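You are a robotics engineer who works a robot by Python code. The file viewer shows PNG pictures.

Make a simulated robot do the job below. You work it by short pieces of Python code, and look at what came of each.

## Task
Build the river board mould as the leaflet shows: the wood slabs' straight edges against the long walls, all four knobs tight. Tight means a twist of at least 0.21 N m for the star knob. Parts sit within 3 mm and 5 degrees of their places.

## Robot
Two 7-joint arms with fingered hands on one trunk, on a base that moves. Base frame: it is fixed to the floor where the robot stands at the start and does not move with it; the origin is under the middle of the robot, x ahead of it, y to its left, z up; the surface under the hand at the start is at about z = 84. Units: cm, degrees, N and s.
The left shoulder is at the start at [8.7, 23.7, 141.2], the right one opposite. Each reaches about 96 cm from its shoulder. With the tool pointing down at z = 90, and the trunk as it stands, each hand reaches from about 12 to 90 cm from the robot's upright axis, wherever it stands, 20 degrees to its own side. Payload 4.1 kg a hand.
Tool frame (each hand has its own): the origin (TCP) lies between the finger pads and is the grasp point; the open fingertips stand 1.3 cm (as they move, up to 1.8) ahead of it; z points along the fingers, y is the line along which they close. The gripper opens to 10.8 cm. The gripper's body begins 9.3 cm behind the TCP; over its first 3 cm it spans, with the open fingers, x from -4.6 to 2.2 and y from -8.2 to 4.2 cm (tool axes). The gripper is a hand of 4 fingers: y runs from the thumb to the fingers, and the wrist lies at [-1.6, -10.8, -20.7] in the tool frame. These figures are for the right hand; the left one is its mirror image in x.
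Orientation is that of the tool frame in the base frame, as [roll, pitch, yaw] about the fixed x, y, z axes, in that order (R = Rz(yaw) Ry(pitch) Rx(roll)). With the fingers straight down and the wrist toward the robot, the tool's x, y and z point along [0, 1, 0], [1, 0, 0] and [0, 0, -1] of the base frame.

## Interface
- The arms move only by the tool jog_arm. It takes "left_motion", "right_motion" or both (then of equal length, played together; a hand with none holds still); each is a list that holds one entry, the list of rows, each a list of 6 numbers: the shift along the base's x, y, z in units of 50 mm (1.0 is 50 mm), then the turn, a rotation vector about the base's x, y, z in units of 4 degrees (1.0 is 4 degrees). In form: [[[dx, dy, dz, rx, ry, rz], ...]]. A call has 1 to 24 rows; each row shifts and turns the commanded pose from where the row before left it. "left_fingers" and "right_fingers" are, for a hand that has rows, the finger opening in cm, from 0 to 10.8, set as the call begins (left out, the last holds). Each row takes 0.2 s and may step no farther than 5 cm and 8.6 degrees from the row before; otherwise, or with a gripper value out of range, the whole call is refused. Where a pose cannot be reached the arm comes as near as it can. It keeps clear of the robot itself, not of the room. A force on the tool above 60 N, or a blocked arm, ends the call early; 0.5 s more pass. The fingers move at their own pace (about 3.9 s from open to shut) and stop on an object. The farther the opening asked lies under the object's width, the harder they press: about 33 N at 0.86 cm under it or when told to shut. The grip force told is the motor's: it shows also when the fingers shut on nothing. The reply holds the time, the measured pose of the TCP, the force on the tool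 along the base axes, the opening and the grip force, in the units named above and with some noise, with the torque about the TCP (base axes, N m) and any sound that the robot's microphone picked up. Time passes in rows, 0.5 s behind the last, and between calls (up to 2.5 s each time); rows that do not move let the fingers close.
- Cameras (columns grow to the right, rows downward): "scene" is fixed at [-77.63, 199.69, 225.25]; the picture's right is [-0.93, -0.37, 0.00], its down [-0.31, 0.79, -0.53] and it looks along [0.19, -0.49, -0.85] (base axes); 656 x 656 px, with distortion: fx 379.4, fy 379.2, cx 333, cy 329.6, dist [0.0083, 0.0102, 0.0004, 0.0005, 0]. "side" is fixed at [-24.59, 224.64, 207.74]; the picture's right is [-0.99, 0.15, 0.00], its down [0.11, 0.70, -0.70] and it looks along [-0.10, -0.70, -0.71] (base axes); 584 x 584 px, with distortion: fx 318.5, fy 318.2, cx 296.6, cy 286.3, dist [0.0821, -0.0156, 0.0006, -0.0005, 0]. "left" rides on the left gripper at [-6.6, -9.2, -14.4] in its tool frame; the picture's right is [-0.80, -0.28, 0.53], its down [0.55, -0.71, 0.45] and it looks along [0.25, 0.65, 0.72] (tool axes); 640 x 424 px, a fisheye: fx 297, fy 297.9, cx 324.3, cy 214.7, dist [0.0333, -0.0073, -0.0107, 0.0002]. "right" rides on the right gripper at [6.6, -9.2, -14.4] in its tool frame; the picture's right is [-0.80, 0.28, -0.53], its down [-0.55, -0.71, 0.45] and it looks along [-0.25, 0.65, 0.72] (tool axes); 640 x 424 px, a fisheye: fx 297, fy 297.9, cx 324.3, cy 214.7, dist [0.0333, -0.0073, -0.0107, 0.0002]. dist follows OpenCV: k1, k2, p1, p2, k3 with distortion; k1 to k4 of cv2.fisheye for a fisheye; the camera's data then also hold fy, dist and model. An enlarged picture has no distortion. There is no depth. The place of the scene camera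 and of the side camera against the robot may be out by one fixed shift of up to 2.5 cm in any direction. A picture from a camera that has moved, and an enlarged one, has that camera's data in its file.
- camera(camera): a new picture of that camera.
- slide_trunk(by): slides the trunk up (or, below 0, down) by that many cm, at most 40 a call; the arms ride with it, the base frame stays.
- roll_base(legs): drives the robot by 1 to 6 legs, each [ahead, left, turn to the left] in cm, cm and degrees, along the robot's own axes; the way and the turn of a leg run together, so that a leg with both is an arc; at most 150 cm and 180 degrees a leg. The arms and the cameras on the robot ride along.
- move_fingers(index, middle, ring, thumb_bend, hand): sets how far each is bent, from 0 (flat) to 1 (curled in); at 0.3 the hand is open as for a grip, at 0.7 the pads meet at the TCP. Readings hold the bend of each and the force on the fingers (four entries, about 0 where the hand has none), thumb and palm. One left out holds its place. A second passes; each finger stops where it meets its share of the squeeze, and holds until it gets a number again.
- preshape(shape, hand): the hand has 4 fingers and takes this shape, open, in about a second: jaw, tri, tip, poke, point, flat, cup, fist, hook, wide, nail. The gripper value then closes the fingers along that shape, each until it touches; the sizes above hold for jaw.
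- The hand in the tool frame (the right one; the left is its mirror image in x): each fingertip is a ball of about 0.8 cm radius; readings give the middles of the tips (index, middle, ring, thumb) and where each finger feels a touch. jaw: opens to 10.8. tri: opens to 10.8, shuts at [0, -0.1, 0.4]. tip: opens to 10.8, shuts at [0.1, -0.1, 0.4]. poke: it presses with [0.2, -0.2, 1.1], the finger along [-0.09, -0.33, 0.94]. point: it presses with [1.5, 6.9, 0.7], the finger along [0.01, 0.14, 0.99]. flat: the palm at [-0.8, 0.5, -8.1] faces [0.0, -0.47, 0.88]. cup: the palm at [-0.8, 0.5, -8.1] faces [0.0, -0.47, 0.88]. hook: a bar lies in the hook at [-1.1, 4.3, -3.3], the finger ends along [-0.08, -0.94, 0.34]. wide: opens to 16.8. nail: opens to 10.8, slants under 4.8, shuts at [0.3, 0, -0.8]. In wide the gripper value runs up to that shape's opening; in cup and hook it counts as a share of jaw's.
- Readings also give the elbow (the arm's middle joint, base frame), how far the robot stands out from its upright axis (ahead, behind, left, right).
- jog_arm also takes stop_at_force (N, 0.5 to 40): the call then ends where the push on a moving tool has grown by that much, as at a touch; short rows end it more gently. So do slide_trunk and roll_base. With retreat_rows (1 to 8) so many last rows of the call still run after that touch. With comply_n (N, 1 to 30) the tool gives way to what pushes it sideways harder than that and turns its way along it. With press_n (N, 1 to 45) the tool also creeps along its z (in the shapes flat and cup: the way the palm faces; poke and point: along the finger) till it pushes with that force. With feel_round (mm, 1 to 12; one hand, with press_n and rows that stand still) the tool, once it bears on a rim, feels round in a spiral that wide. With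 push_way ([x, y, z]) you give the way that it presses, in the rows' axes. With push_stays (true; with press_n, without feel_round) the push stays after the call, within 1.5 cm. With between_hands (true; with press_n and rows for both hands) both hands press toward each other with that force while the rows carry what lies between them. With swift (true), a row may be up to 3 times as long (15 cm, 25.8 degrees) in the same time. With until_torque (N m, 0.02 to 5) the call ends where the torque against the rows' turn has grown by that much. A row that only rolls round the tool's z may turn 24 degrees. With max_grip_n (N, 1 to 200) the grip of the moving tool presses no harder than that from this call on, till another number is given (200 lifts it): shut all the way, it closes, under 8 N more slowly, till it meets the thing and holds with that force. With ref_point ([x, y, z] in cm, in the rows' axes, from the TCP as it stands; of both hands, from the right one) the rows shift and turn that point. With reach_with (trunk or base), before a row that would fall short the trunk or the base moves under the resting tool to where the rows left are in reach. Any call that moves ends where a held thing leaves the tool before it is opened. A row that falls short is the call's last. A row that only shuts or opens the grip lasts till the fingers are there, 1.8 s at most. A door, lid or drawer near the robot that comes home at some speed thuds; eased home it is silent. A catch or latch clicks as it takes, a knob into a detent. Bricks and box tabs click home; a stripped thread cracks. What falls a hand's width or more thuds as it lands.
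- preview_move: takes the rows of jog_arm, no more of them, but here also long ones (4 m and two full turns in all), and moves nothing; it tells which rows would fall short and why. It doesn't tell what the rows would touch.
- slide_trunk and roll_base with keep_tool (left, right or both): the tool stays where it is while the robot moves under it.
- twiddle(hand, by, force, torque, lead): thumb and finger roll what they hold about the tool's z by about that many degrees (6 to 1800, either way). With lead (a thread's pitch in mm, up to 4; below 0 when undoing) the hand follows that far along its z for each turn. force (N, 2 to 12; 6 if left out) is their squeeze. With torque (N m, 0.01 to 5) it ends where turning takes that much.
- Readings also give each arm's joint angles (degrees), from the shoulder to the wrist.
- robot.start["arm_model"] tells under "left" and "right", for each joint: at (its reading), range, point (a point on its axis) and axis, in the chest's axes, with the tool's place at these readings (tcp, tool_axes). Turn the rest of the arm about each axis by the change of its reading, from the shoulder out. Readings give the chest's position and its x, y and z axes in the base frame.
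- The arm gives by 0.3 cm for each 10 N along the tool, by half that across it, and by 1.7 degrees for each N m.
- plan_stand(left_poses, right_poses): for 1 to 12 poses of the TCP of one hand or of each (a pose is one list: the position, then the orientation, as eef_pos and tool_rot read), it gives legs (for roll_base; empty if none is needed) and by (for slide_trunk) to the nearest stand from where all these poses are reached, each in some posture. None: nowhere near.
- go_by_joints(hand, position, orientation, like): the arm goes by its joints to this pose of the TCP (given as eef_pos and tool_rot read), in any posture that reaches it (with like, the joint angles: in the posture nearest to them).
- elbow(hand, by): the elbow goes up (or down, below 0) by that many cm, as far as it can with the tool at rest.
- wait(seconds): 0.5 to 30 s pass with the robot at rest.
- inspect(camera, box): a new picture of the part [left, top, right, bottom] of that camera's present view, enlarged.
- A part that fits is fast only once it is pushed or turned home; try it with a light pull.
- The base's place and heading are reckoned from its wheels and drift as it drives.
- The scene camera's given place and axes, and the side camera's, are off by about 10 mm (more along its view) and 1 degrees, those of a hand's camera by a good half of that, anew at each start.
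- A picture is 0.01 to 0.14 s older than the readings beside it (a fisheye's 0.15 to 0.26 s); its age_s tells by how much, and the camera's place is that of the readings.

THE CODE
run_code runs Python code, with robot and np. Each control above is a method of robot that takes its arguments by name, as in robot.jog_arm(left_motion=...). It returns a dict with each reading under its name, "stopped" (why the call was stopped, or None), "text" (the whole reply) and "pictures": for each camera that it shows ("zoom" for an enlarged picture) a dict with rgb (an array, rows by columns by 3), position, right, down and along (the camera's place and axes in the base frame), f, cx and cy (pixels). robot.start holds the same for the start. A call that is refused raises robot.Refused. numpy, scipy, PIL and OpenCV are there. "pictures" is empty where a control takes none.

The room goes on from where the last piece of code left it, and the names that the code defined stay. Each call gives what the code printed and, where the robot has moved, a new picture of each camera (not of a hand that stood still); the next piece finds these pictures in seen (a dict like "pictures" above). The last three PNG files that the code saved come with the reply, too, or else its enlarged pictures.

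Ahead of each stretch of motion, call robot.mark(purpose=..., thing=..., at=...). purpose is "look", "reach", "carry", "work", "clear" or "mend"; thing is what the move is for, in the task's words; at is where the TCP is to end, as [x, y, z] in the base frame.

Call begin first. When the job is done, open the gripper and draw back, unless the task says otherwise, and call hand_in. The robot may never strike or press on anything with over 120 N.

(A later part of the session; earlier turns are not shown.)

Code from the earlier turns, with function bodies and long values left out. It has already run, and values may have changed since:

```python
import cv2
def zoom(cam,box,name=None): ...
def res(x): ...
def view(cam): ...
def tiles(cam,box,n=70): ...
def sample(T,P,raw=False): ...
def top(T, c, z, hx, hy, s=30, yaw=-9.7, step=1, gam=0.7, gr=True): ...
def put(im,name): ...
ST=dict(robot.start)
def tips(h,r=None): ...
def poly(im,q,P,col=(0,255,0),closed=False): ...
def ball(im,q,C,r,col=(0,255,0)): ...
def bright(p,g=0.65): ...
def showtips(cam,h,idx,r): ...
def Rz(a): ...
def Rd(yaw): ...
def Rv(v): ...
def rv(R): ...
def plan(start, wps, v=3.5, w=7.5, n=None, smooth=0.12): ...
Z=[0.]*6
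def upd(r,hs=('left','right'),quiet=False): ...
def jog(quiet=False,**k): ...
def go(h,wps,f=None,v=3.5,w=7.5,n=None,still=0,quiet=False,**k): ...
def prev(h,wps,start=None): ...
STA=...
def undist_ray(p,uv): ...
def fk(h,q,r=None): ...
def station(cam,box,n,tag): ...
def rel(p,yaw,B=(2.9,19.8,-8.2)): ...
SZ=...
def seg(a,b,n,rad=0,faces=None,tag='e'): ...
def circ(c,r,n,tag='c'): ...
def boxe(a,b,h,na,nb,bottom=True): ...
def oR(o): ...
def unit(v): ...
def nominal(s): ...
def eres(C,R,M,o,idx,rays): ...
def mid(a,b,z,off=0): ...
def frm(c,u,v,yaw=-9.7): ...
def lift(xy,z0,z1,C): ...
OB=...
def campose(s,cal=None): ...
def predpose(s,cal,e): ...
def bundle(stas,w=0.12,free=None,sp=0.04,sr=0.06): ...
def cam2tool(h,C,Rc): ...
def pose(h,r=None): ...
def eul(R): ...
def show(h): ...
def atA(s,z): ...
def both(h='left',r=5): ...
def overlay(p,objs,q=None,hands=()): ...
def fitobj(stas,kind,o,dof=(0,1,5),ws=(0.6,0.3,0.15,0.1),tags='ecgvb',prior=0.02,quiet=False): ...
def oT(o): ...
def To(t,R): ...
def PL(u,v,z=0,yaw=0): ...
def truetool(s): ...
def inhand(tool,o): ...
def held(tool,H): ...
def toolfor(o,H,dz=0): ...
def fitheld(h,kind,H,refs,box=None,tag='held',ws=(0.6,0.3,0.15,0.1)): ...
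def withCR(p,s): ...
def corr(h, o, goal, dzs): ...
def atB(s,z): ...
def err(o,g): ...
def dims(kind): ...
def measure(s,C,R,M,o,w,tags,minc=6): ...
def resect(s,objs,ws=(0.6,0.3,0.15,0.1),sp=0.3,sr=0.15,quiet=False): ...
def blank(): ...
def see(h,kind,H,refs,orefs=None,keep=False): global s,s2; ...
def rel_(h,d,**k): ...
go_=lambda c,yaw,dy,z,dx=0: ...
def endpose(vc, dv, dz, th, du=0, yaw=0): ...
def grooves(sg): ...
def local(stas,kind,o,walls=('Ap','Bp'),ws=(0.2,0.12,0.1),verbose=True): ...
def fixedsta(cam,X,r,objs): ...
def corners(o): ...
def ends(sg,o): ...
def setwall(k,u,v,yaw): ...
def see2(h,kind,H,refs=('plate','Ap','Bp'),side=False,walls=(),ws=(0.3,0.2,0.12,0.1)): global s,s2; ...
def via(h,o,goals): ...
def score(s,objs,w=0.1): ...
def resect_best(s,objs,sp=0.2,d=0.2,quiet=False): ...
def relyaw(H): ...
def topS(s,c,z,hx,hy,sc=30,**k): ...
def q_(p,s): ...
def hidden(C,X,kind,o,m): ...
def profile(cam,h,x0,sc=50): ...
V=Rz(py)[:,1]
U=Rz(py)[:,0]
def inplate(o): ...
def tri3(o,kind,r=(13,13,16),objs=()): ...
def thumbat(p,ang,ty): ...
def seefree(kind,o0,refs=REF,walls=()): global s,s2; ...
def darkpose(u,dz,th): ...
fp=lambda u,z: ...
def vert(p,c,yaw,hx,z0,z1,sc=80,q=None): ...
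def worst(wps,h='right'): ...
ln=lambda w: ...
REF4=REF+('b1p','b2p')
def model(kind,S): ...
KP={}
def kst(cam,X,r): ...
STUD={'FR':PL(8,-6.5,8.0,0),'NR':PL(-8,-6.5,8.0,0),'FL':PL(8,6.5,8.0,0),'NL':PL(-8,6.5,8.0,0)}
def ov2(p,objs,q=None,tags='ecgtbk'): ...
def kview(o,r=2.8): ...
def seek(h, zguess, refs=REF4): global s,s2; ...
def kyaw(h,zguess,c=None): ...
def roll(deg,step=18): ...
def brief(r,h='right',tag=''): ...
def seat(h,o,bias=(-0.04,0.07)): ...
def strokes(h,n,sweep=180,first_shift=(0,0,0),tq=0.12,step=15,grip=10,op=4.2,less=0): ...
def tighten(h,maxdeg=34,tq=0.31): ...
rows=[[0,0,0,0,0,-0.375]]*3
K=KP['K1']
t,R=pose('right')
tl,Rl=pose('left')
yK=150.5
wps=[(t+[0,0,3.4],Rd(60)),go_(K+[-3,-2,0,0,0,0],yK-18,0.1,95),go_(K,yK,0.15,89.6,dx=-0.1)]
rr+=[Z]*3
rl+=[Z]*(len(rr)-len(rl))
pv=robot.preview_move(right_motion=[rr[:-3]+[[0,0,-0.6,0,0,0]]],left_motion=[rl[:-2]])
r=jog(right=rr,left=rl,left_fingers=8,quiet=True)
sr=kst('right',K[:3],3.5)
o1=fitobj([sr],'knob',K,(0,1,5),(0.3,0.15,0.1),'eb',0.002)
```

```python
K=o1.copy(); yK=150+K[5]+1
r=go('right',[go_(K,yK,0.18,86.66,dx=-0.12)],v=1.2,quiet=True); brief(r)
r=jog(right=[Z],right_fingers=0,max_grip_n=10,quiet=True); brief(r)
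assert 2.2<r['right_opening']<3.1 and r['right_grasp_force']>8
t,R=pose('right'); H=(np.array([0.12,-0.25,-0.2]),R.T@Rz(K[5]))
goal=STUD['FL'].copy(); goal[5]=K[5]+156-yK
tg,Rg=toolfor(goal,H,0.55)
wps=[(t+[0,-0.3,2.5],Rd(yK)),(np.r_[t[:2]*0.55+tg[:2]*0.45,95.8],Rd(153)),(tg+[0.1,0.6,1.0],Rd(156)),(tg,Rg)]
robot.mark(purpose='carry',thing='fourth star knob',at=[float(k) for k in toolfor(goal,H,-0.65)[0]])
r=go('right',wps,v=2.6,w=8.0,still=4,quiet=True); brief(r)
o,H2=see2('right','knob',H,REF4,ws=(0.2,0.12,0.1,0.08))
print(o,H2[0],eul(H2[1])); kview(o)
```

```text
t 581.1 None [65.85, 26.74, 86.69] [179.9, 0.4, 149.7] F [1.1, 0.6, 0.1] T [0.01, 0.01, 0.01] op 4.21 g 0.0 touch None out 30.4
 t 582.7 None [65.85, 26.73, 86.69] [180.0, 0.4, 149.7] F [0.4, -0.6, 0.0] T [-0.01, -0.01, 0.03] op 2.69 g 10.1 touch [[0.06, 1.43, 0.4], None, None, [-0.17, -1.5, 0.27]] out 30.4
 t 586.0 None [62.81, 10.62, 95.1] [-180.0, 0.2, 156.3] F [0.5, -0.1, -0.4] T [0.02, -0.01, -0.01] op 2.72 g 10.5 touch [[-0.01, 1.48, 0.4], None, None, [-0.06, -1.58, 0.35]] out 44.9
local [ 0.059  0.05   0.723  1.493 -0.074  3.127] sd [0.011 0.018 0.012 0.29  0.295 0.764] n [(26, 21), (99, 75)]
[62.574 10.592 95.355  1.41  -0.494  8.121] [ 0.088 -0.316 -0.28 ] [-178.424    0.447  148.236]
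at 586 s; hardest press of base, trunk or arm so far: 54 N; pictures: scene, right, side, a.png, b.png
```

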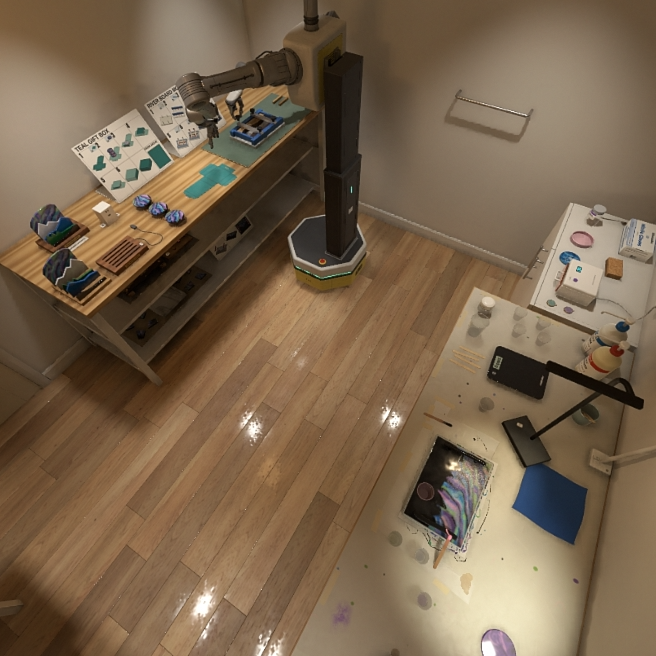

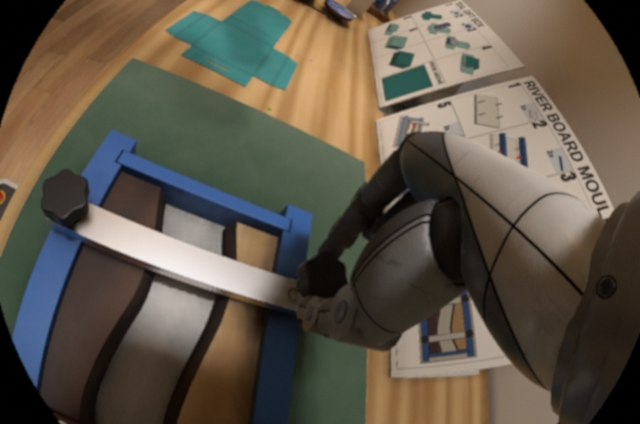

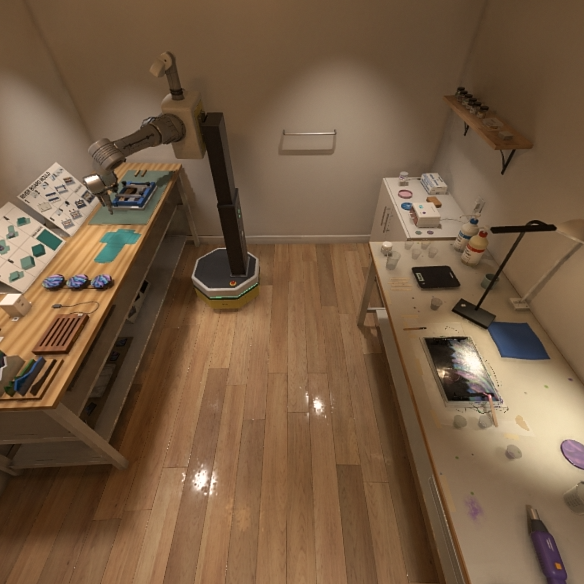

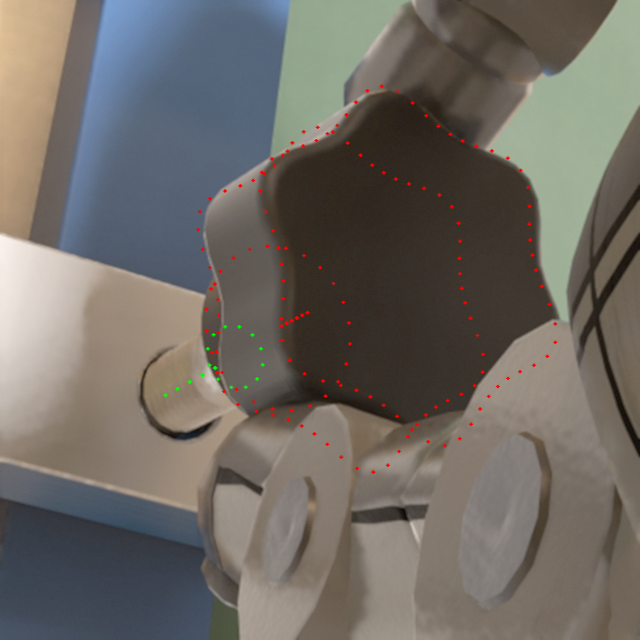

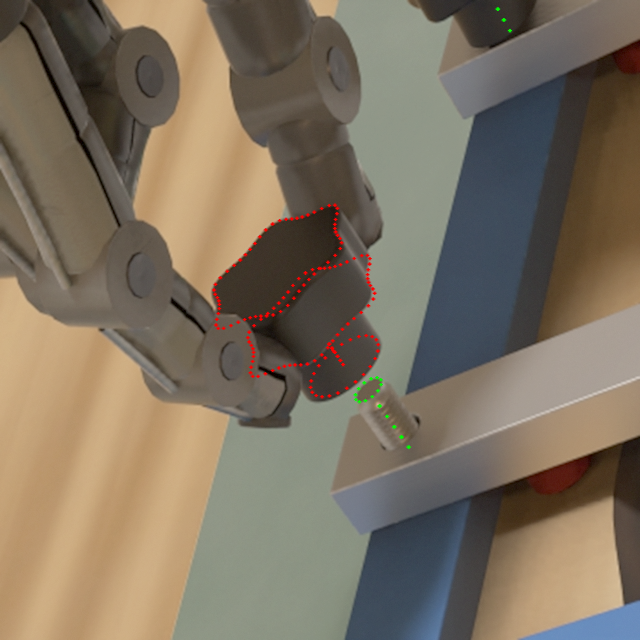

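```python
r=seat('right',o,bias=(-0.02,0.07))
sl=kst('left',goal[:3]+[0,0,-2],3); put(ov2(sl['T'][0],[],None),'a.png')
t,R=pose('right'); prev('right',[(t,Rd(y)) for y in (120,90,60,40,30,20,10,60,120,180,200,210)])
```

```text
shift [-0.083 -0.034 -0.573] [-0.077  0.017 -1.343]
 t 587.9 None [62.66, 10.65, 93.75] [-180.0, 0.2, 156.3] F [-1.7, -2.0, 0.6] T [0.0, 0.03, -0.04] op 2.66 g 9.7 touch [[0.09, 1.38, 0.41], None, None, [-0.08, -1.62, 0.27]] out 44.7
dz -0.5999980216682559
every row is in reach
right fingertips at the last pose, as now bent (base frame): [[61.6, 12.3, 93.3], [63.6, 10.9, 100.1], [65.2, 11.7, 100.8], [63.8, 8.8, 93.4]]
at 588 s; hardest press of base, trunk or arm so far: 54 N; pictures: scene, right, side, a.png
```

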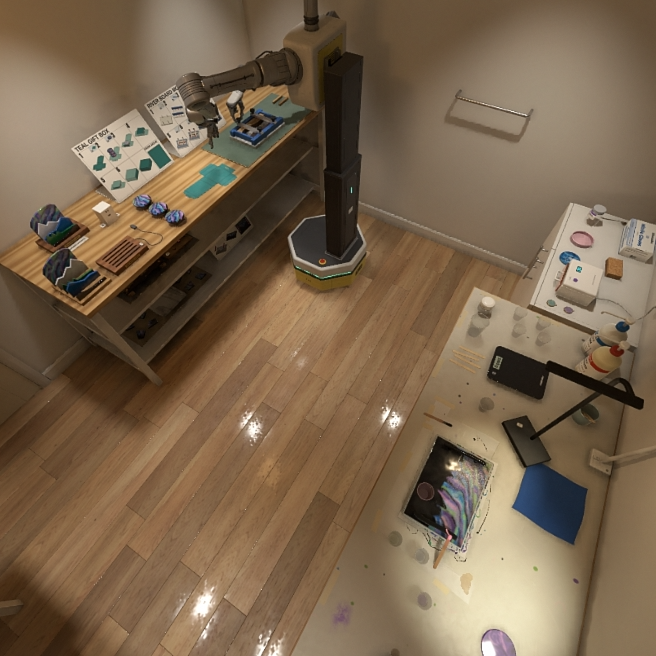

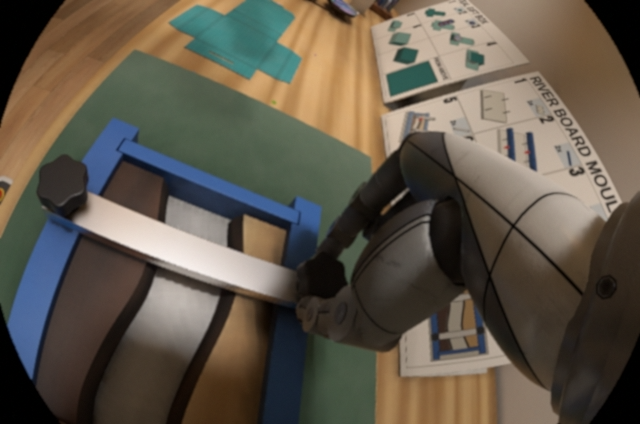

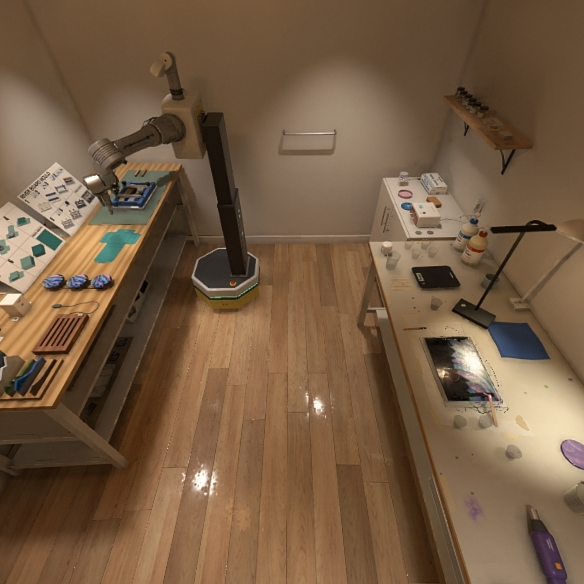

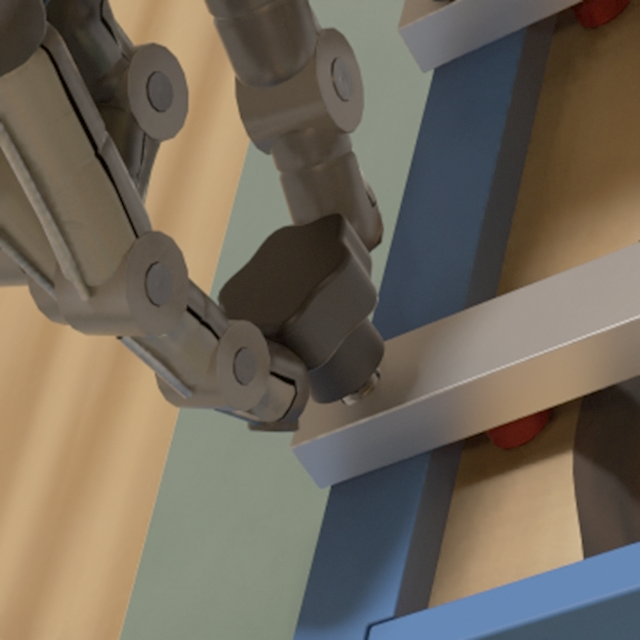

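```python
robot.mark(purpose='work',thing='fourth star knob',at=[float(t[0]),float(t[1]),float(t[2]-0.6)])
r=jog(quiet=True,right=[[-0.002,-0.017,0,0,0,-1.0],[-0.002,-0.015,0,0,0,-2.0]]+roll(-124,12),press_n=2,until_torque=0.15); brief(r); print(r['right_joint angles'],r['right_elbow'],pose('right')[0]-t)
F=np.array(r['right_contact_force'])
if not r['stopped'] and np.linalg.norm(F)<9: r=strokes('right',3,first_shift=(F[0]*0.022,F[1]*0.022,0.03))
print(r['right_joint angles'],r['right_elbow'],pose('right')[0]-t)
sl=kst('left',goal[:3]+[0,0,-2],3); put(ov2(sl['T'][0],[],None),'a.png')
sr=kst('right',goal[:3]+[0,0,-2],3); put(ov2(sr['T'][0],[],None),'b.png')
```

```text
t 591.2 None [62.77, 10.6, 93.61] [179.8, 0.0, 20.0] F [2.2, -0.4, 2.1] T [0.05, -0.01, 0.03] op 2.71 g 10.1 touch [[0.04, 1.44, 0.43], None, None, [-0.08, -1.45, 0.25]] out 31.3
[34.0, -9.6, -39.5, 67.3, -20.6, -108.3, 104.2] [28.76, 2.55, 110.3] [ 0.007 -0.239 -0.09 ]
0 t 599.2 None [62.71, 10.47, 93.55] [179.7, -0.1, 20.1] F [-1.1, -2.7, -0.1] T [0.02, 0.0, 0.06] op 2.38 g 10.1 touch [[-0.02, 1.39, 0.47], None, None, [-0.07, -1.51, 0.39]] out 30.9
1 t 607.3 None [62.68, 10.47, 93.44] [179.8, 0.1, 20.2] F [-0.5, -2.0, -0.2] T [-0.05, 0.01, 0.07] op 2.4 g 10.3 touch [[0.01, 1.38, 0.47], None, None, [-0.13, -1.64, 0.27]] out 30.8
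2 t 615.4 None [62.5, 10.47, 93.42] [179.7, -0.1, 20.2] F [-2.0, -2.0, -0.4] T [-0.02, 0.0, 0.0] op 2.79 g 9.6 touch [[0.02, 1.49, 0.38], None, None, [-0.14, -1.56, 0.33]] out 30.7
[39.7, -0.8, -54.0, 71.7, -1.2, -111.9, 116.5] [31.55, -2.7, 111.76] [ 0.012 -0.336 -0.426]
at 615 s; hardest press of base, trunk or arm so far: 54 N; pictures: scene, right, side, a.png, b.png
```

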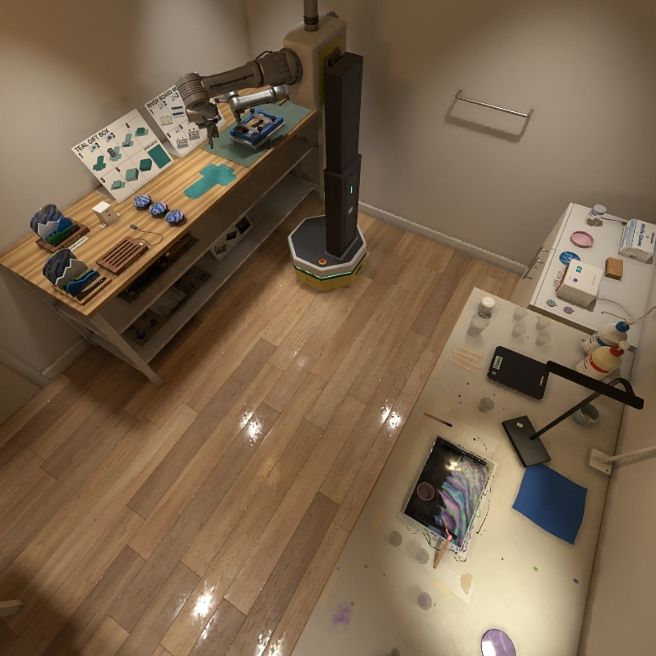

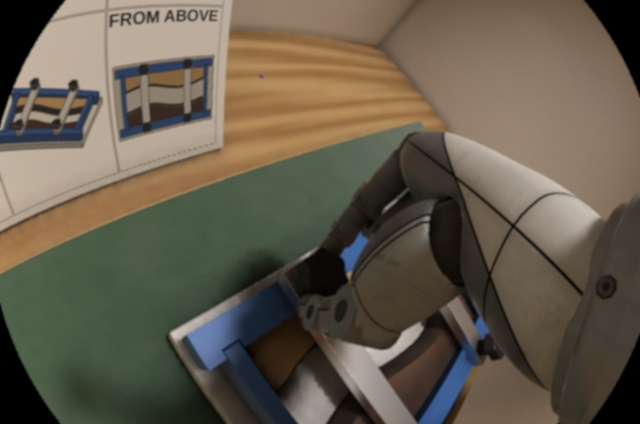

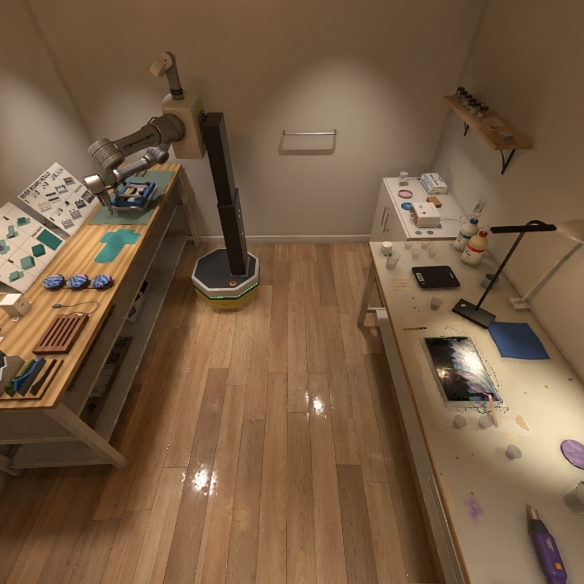

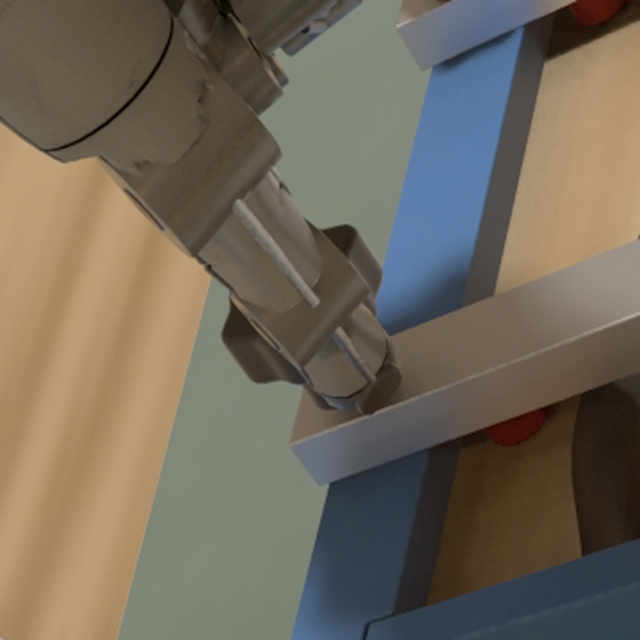

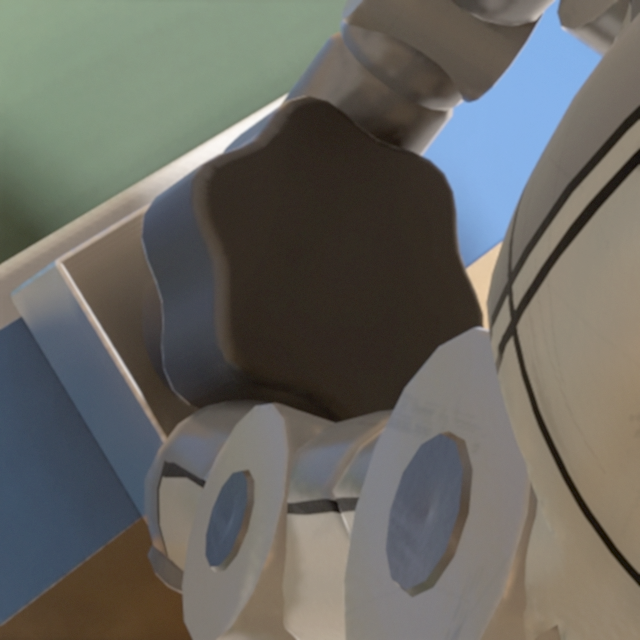

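```python
r=strokes('right',4,first_shift=(-0.02,-0.04,0))
if not r['stopped'] and np.linalg.norm(r['right_contact_force'])<7:
    r=strokes('right',1,step=10)
if r['stopped'] and 'torque' in r['stopped']:
    r=tighten('right',min(44,r['right_tool_rot'][2]%360-16),tq=0.34)
sl=kst('left',goal[:3]+[0,0,-2],3); put(ov2(sl['T'][0],[],None),'a.png')
sr=kst('right',goal[:3]+[0,0,-2],3); put(ov2(sr['T'][0],[],None),'b.png')
```

```text
0 t 623.4 None [62.75, 10.46, 93.2] [179.8, 0.1, 20.2] F [1.7, -1.9, 0.0] T [-0.03, -0.04, 0.0] op 2.39 g 10.6 touch [[0.0, 1.43, 0.39], None, None, [-0.11, -1.46, 0.24]] out 30.7
1 t 631.5 None [62.67, 10.35, 93.22] [179.7, 0.2, 20.0] F [-0.6, -2.7, 0.1] T [0.01, -0.03, 0.07] op 2.36 g 10.1 touch [[0.02, 1.39, 0.48], None, None, [-0.06, -1.62, 0.31]] out 30.6
2 t 640.0 None [62.68, 10.4, 93.28] [179.6, 0.0, 20.3] F [-0.5, -2.7, -0.4] T [-0.04, -0.01, 0.03] op 2.35 g 10.0 touch [[0.07, 1.45, 0.45], None, None, [-0.11, -1.47, 0.28]] out 30.6
3 t 648.3 None [62.64, 10.48, 93.16] [179.8, 0.0, 20.3] F [0.2, 1.5, 0.2] T [-0.01, 0.02, 0.01] op 2.48 g 10.2 touch [[-0.07, 1.51, 0.38], None, None, [-0.16, -1.46, 0.29]] out 30.6
0 t 656.8 stopped in row 16 (right hand): the torque grew by the amount asked; the commanded pose is now the measured one [62.7, 10.45, 93.06] [179.9, -0.3, 71.3] F [1.9, 1.6, -0.7] T [0.01, 0.02, 0.01] op 2.38 g 9.7 touch [[0.08, 1.42, 0.53], None, None, [-0.11, -1.61, 0.34]] out 36.9
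tight t 662.2 stopped in row 12 (right hand): the torque grew by the amount asked; the commanded pose is now the measured one [62.72, 10.4, 93.05] [179.9, -0.1, 52.3] F [5.1, -0.1, 0.4] T [-0.01, -0.04, 0.21] op 2.09 g 21.8 touch [[-0.1, 1.36, 0.46], None, None, [0.0, -1.71, 0.27]] out 32.7
['t: 662.2', "right joints allow a turn about the tool's z of: [50.0, -100.0]", 'stands out: [66.1, 28.9, 67.7, 32.7]', 'hardest press of base, trunk or arm so far: 54 N', 'stops so far: 1', 'stopped in row 12 (right hand): the torque grew by the amount asked; the commanded pose is now the measured one']
at 662 s; hardest press of base, trunk or arm so far: 54 N; pictures: scene, right, side, a.png, b.png
```

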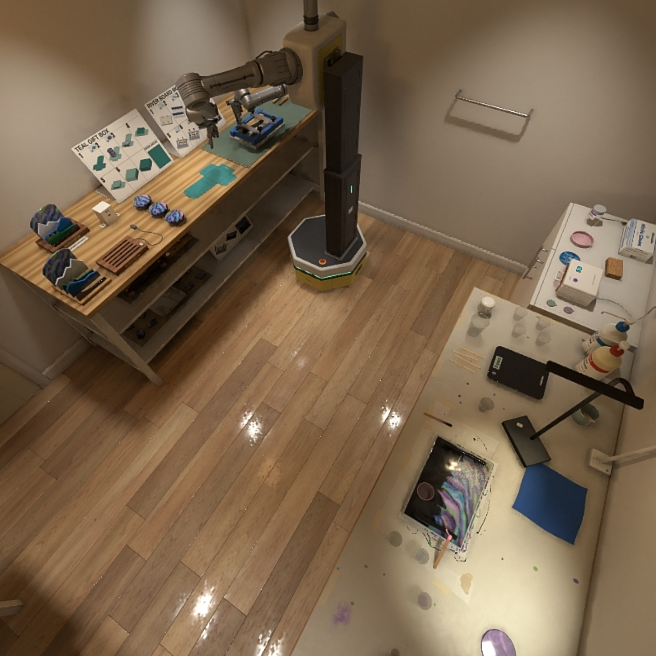

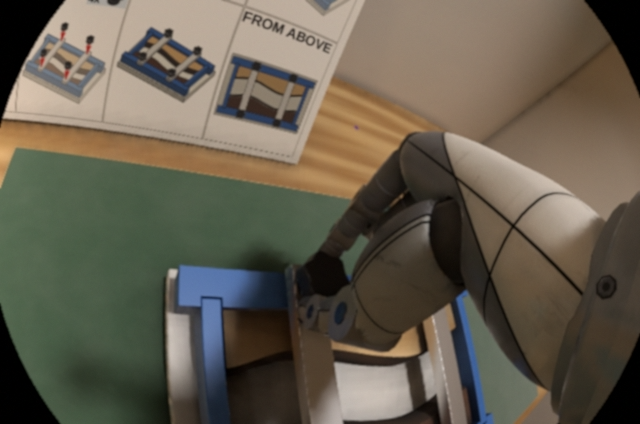

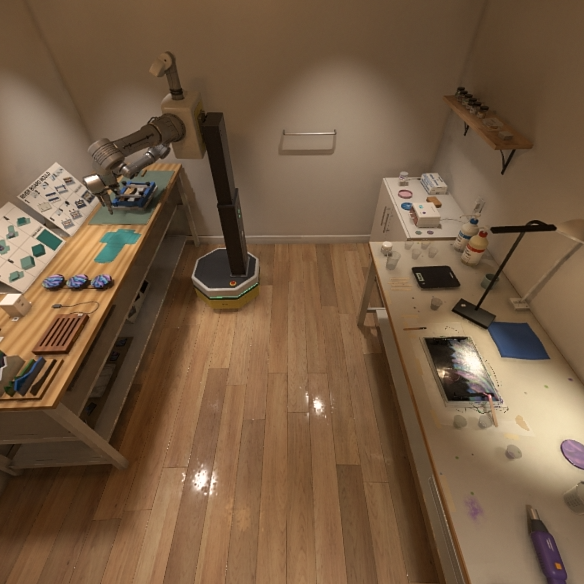

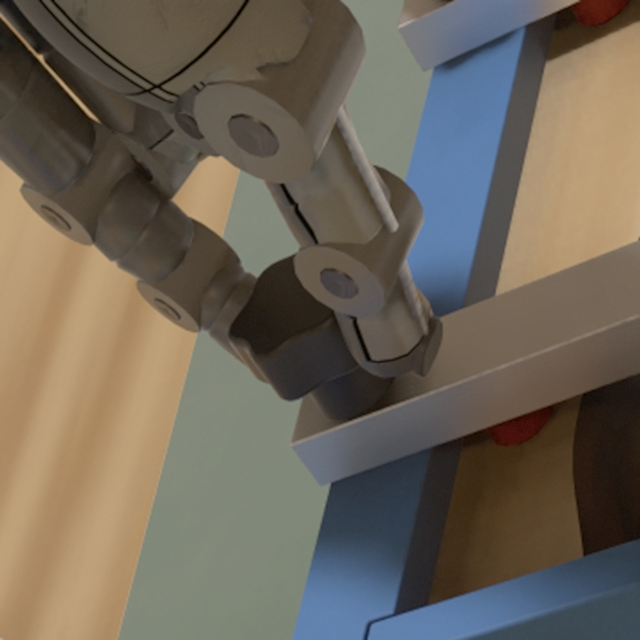

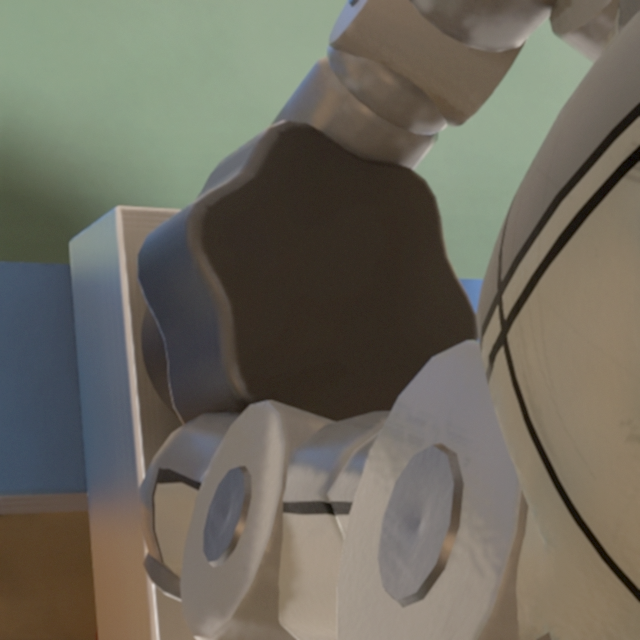

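```python
r=jog(quiet=True,right=[[0.004,0,0,0,0,-0.375]]*4); brief(r); print([l for l in r['text'].split('\n') if not l.startswith(('left_','right_','chest','trunk','robot'))])
c=robot.camera(camera='right'); print(c['text'][:600])
```

```text
t 663.5 None [62.86, 10.35, 93.16] [180.0, -0.1, 46.3] F [-1.3, -2.2, 1.1] T [0.03, -0.03, 0.39] op 2.08 g 21.7 touch [[-0.09, 1.31, 0.43], None, None, [0.01, -1.71, 0.32]] out 31.8
['t: 663.5', "right joints allow a turn about the tool's z of: [40.0, -110.0]", 'stands out: [66.2, 28.9, 67.7, 31.8]', 'hardest press of base, trunk or arm so far: 54 N', 'stops so far: 1']
taken
at 664 s; hardest press of base, trunk or arm so far: 54 N; pictures: scene, right, side
```

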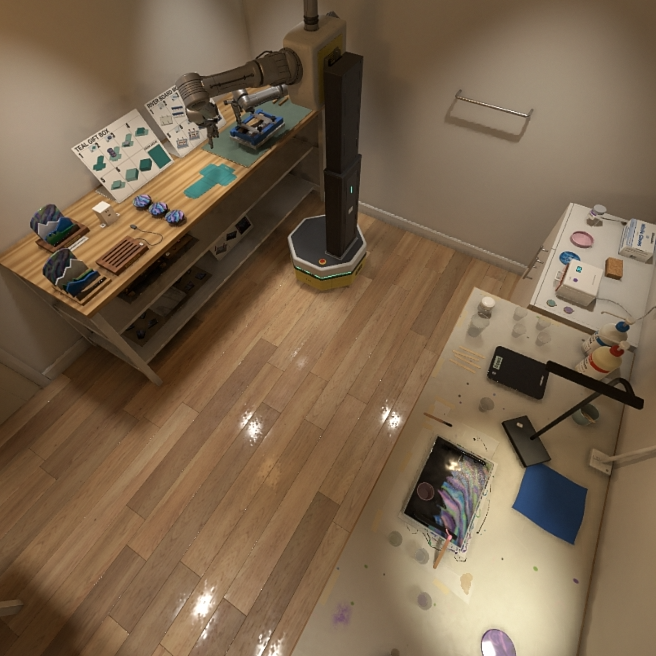

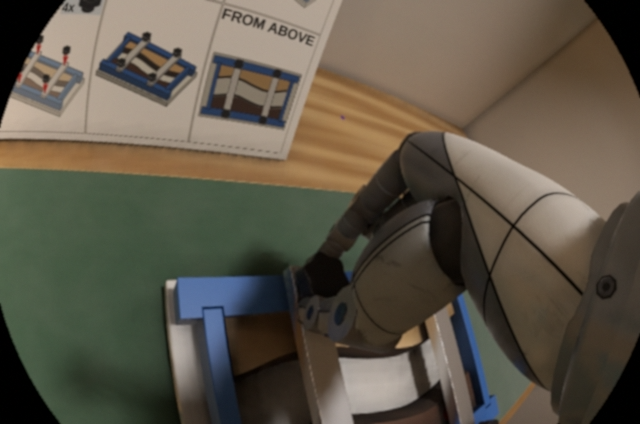

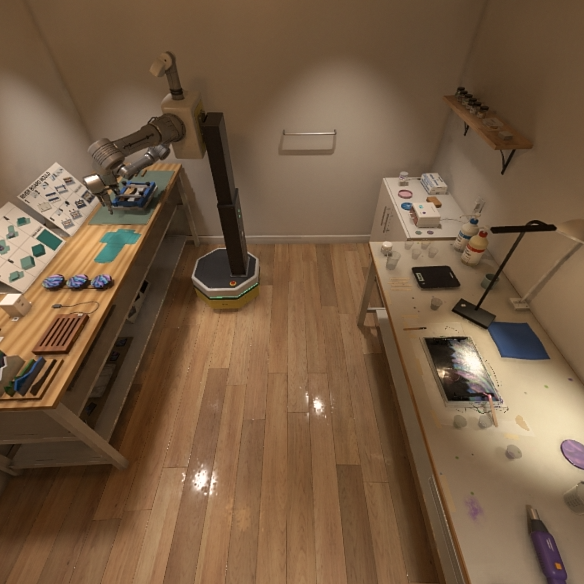

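```python
qh,sr=kyaw('right',goal[2]-1.2); print('held',qh)
t,R=pose('right')
wps=[(t+[0,0,4],Rd(50)),(np.array([42,-3,106.]),Rd(55))]
print(worst(wps)[0].max()); pv=prev('right',wps)
assert 'every row' in pv['text'] and worst(wps)[0].max()<62
robot.mark(purpose='clear',thing='fourth star knob',at=[42,-3,106])
r=jog(right=[Z],right_fingers=4.2,quiet=True); brief(r)
r=go('right',wps,f=9,v=3.2,still=4,quiet=True); brief(r)
```

```text
held [62.658 10.776 93.432  0.     0.    32.343]
55.4
every row is in reach
right fingertips at the last pose, as now bent (base frame): [[43.2, -4.1, 105.6], [41.1, -3.7, 112.3], [39.9, -5.1, 113.1], [39.9, -1.8, 105.7]]
 t 665.1 None [62.92, 10.43, 93.2] [-180.0, -0.1, 45.8] F [0.1, 0.9, -0.1] T [-0.02, 0.02, 0.02] op 4.31 g 0.0 touch None out 31.7
 t 668.5 None [41.88, -3.19, 105.97] [-179.9, -0.1, 54.9] F [0.7, 0.1, -0.4] T [0.02, 0.0, -0.04] op 9.2 g 0.1 touch None out 32.8
at 669 s; hardest press of base, trunk or arm so far: 54 N; pictures: scene, right, side, 3785_zoom.png
```

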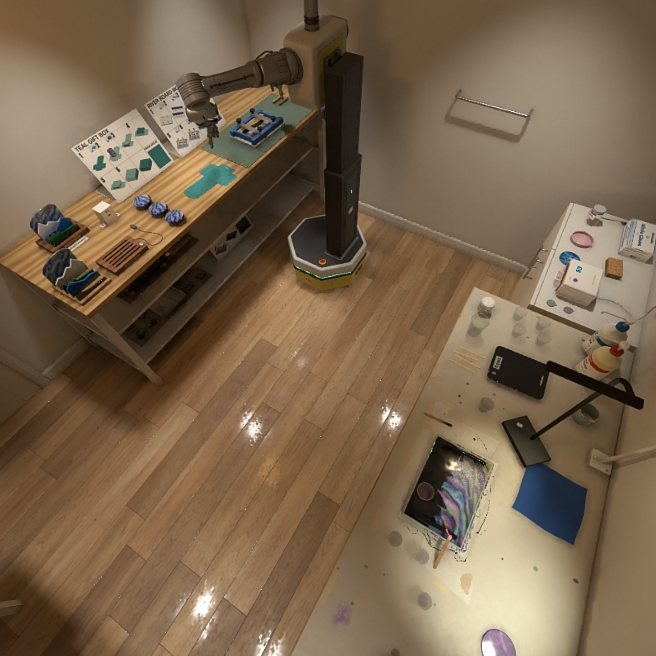

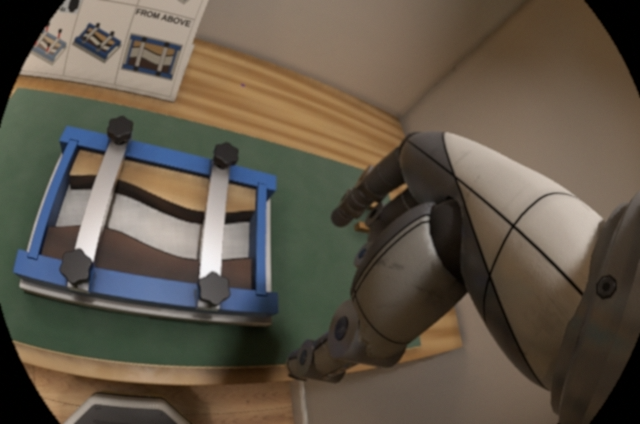

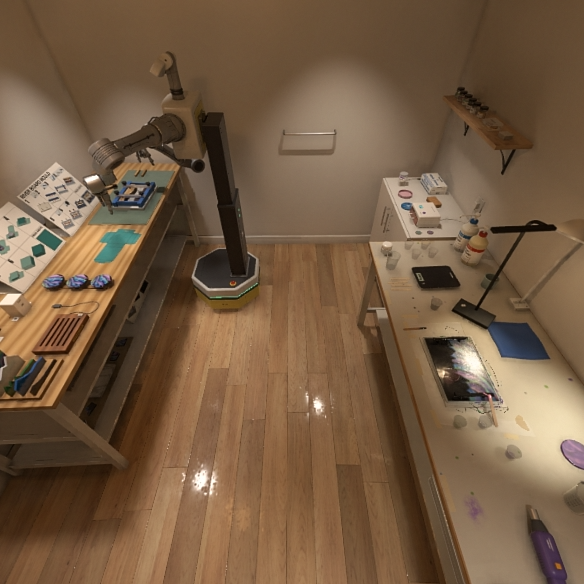

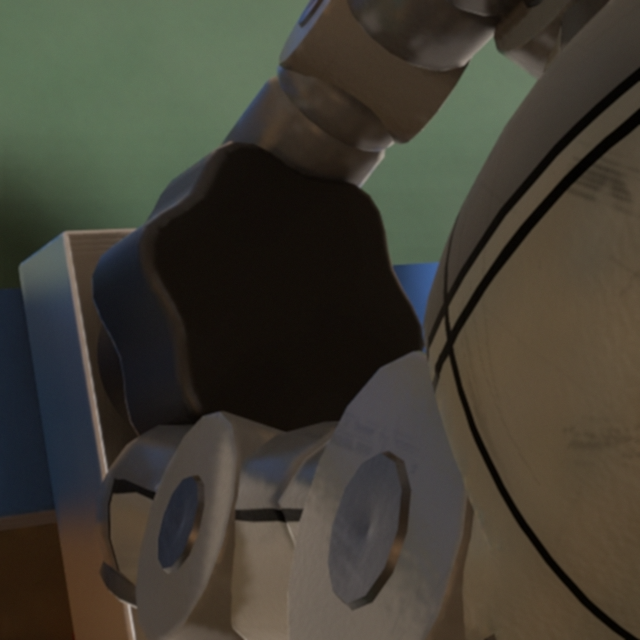

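```python
s=station('right',[0,90,320,350],80,'fin'); STA.pop(); s2=station('left',[290,0,470,180],60,'fin'); STA.pop()
for st in(s,s2):
    st['objs']=list(REF4); resect(st,REF4,(0.5,0.3,0.15,0.1),sp=0.15)
KF={}
for k,c in STUD.items():
    best=None; M=model('knob',SZ)
    for y in range(0,60,10):
        q=fitobj([s,s2],'knob',np.r_[c[:2],c[2]-1.2,0,0,y],(0,1,2,5),(0.25,0.15,0.1),'eb',0.002,quiet=True); n=0
        for st in(s,s2):
            i,rays=measure(st,*st['CR'],M,q,0.1,'eb',8); n+=int((np.abs(eres(*st['CR'],M,q,i,rays))<0.035).sum())
        if best is None or n>best[0]: best=(n,q)
    KF[k]=best[1]; print(k,best[0],inplate(best[1]),'yaw',best[1][5]%60)
print(list(OB))
for k in OB:
    if k=='plate' or k.endswith('p'):
        try:
            q=fitobj([s,s2],OB[k][0],OB[k][1],(0,1,2,3,4,5),(0.25,0.15,0.1),'e',0.02,quiet=True); print(k,'now',inplate(q),'was',inplate(OB[k][1]))
        except Exception as e: print(k,e)
put(topS(s,OB['plate'][1],OB['plate'][1][2]+2.0,12,16,28,gr=False),'a.png')
p=zoom('right',[115,20,195,100]); put(bright(p),'b.png')
p=zoom('left',[305,0,465,160]); put(bright(p),'c.png')
```

```text
right fin n 308 in 221 dC [ 0.018 -0.037 -0.042] dR [-0.123  0.005  0.069]
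left fin n 269 in 221 dC [ 0.022 -0.19  -0.033] dR [0.058 0.073 0.05 ]
FR 99 [ 8.009 -6.504  6.804  0.     0.    34.936] yaw 25.01711989456447
NR 118 [-7.942 -6.507  6.77   0.     0.    39.984] yaw 30.065131567378415
FL 124 [ 7.95   6.509  6.822  0.     0.    38.386] yaw 28.46752288975079
NL 116 [-7.965  6.487  6.793  0.     0.    26.922] yaw 17.003632890784868
['plate', 'A', 'B', 'b1', 'b2', 'E1', 'E2', 'A2', 'Ap', 'B2', 'Bp', 'E1p', 'E2p', 'SLp', 'SDp', 'b1p', 'b2p']
plate now [ 0.027 -0.045 -0.122  0.061 -0.052  0.024] was [0. 0. 0. 0. 0. 0.]
Ap now [ 8.077  0.005  3.184  0.026 -0.38   0.079] was [ 8.077 -0.01   3.187  0.     0.     0.019]
Bp now [  -8.003   -0.005    3.158   -0.122   -1.521 -179.972] was [  -8.008   -0.004    3.187    0.       0.    -179.977]
E1p now [ 0.026 12.529  3.183  0.429  0.064  0.055] was [ 0.026 12.521  3.167  0.     0.     0.043]
E2p now [  0.004 -12.506   3.145  -0.866  -0.026  -0.199] was [  0.004 -12.453   3.167   0.      0.      0.063]
SLp now [ 6.88  -0.124  2.198  0.586 -0.263  0.483] was [ 6.844 -0.078  2.2    0.     0.     0.102]
SDp now [-6.521 -0.245  2.1    3.108  3.926  1.714] was [-6.752  0.178  2.2    0.     0.     0.783]
b1p now [ 0.006  6.46   4.406 -0.291  0.01  -0.193] was [0.022 6.463 4.4   0.    0.    0.173]
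b2p now [ 0.058 -6.489  4.402  0.863 -0.002 -0.218] was [ 0.008 -6.489  4.4    0.     0.     0.013]
at 669 s; hardest press of base, trunk or arm so far: 54 N; pictures: a.png, b.png, c.png
```

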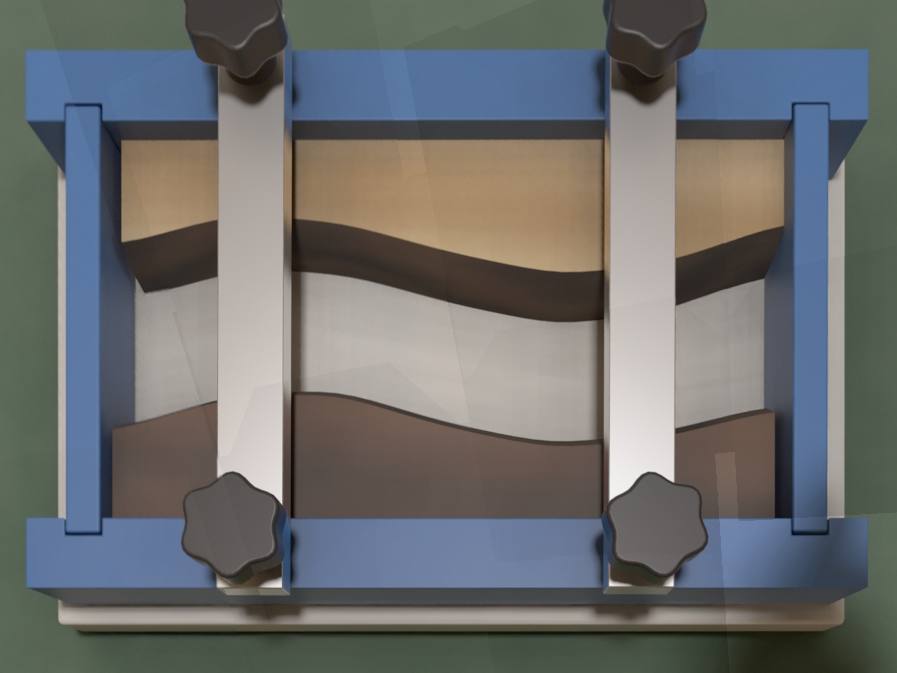

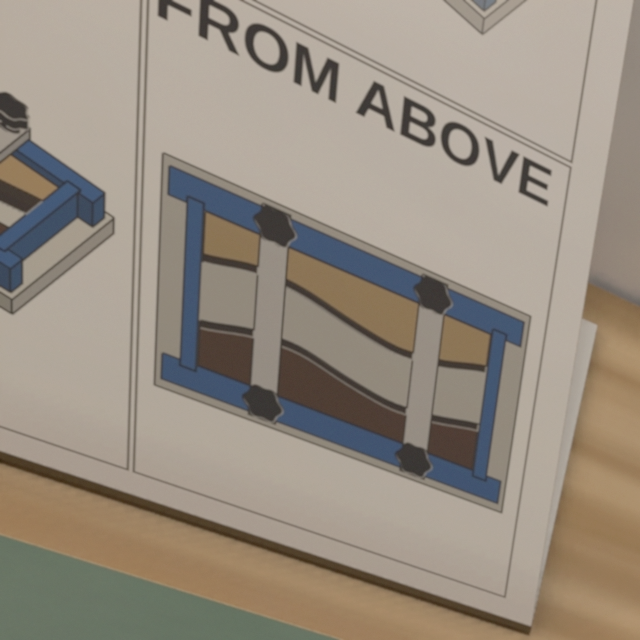

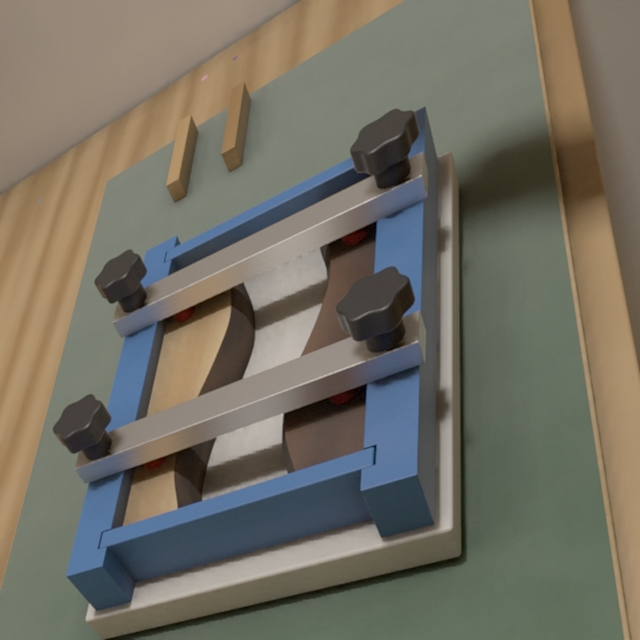

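```python
for k in('SLp','SDp'):
    q=fitobj([s],OB[k][0],OB[k][1],(0,1,5),(0.15,0.1),'e',0.02); print(k,inplate(q),inplate(OB[k][1]))
sc=34; im=topS(s,OB['plate'][1],OB['plate'][1][2]+2.2,9,14,sc,gr=False)
for k in('SLp','SDp'):
    kind,o=OB[k]; M=model(kind,SZ); P=M[0][M[4]=='e']@oR(o).T+o[:3]-OB['plate'][1][:3]
    for p in P: cv2.circle(im,(int(round((14-p@V)*sc)),int(round((9-p@U)*sc))),1,(255,0,0),-1)
put(im,'a.png')
print(ST['text'].split('\n')[-3:])
```

```text
light [60.267  4.25  88.832  0.     0.    -9.851] n 53 in 49 sd [0.005 0.007 0.051]
SLp [ 6.879 -0.095  2.2    0.     0.     0.068] [ 6.844 -0.078  2.2    0.     0.     0.102]
dark [46.899  6.782 88.832  0.     0.    -9.393] n 31 in 27 sd [0.01  0.009 0.067]
SDp [-6.726  0.096  2.2    0.     0.     0.525] [-6.752  0.178  2.2    0.     0.     0.783]
['chest axes: [[0.99, -0.1411, -0.0024], [0.1411, 0.99, -0.0015], [0.0026, 0.0011, 1.0]]', 'hardest press of base, trunk or arm so far: 54 N', 'stops so far: 1']
at 669 s; hardest press of base, trunk or arm so far: 54 N; pictures: a.png
```

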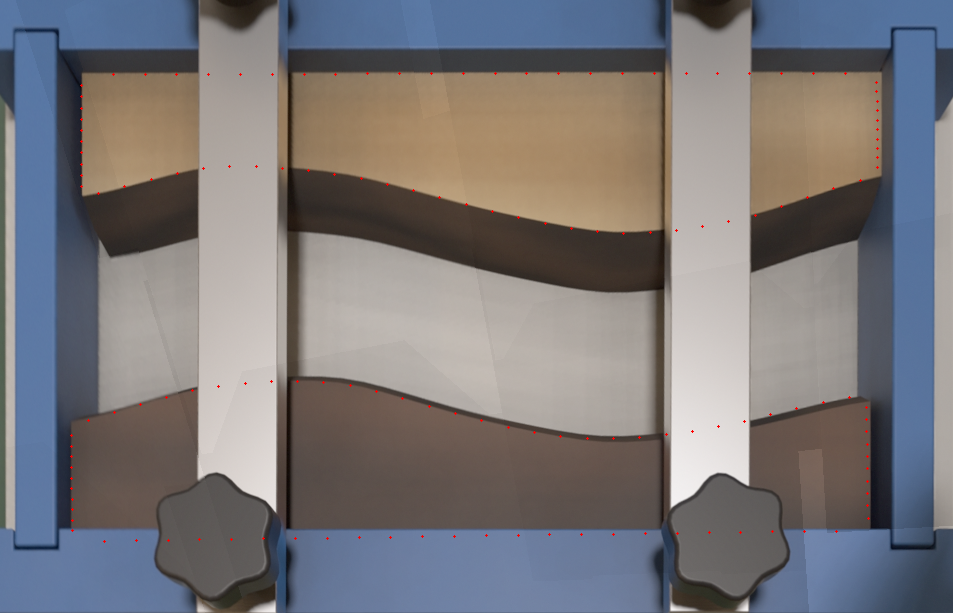

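Request:
hand_in()

```text
Handed in.
```

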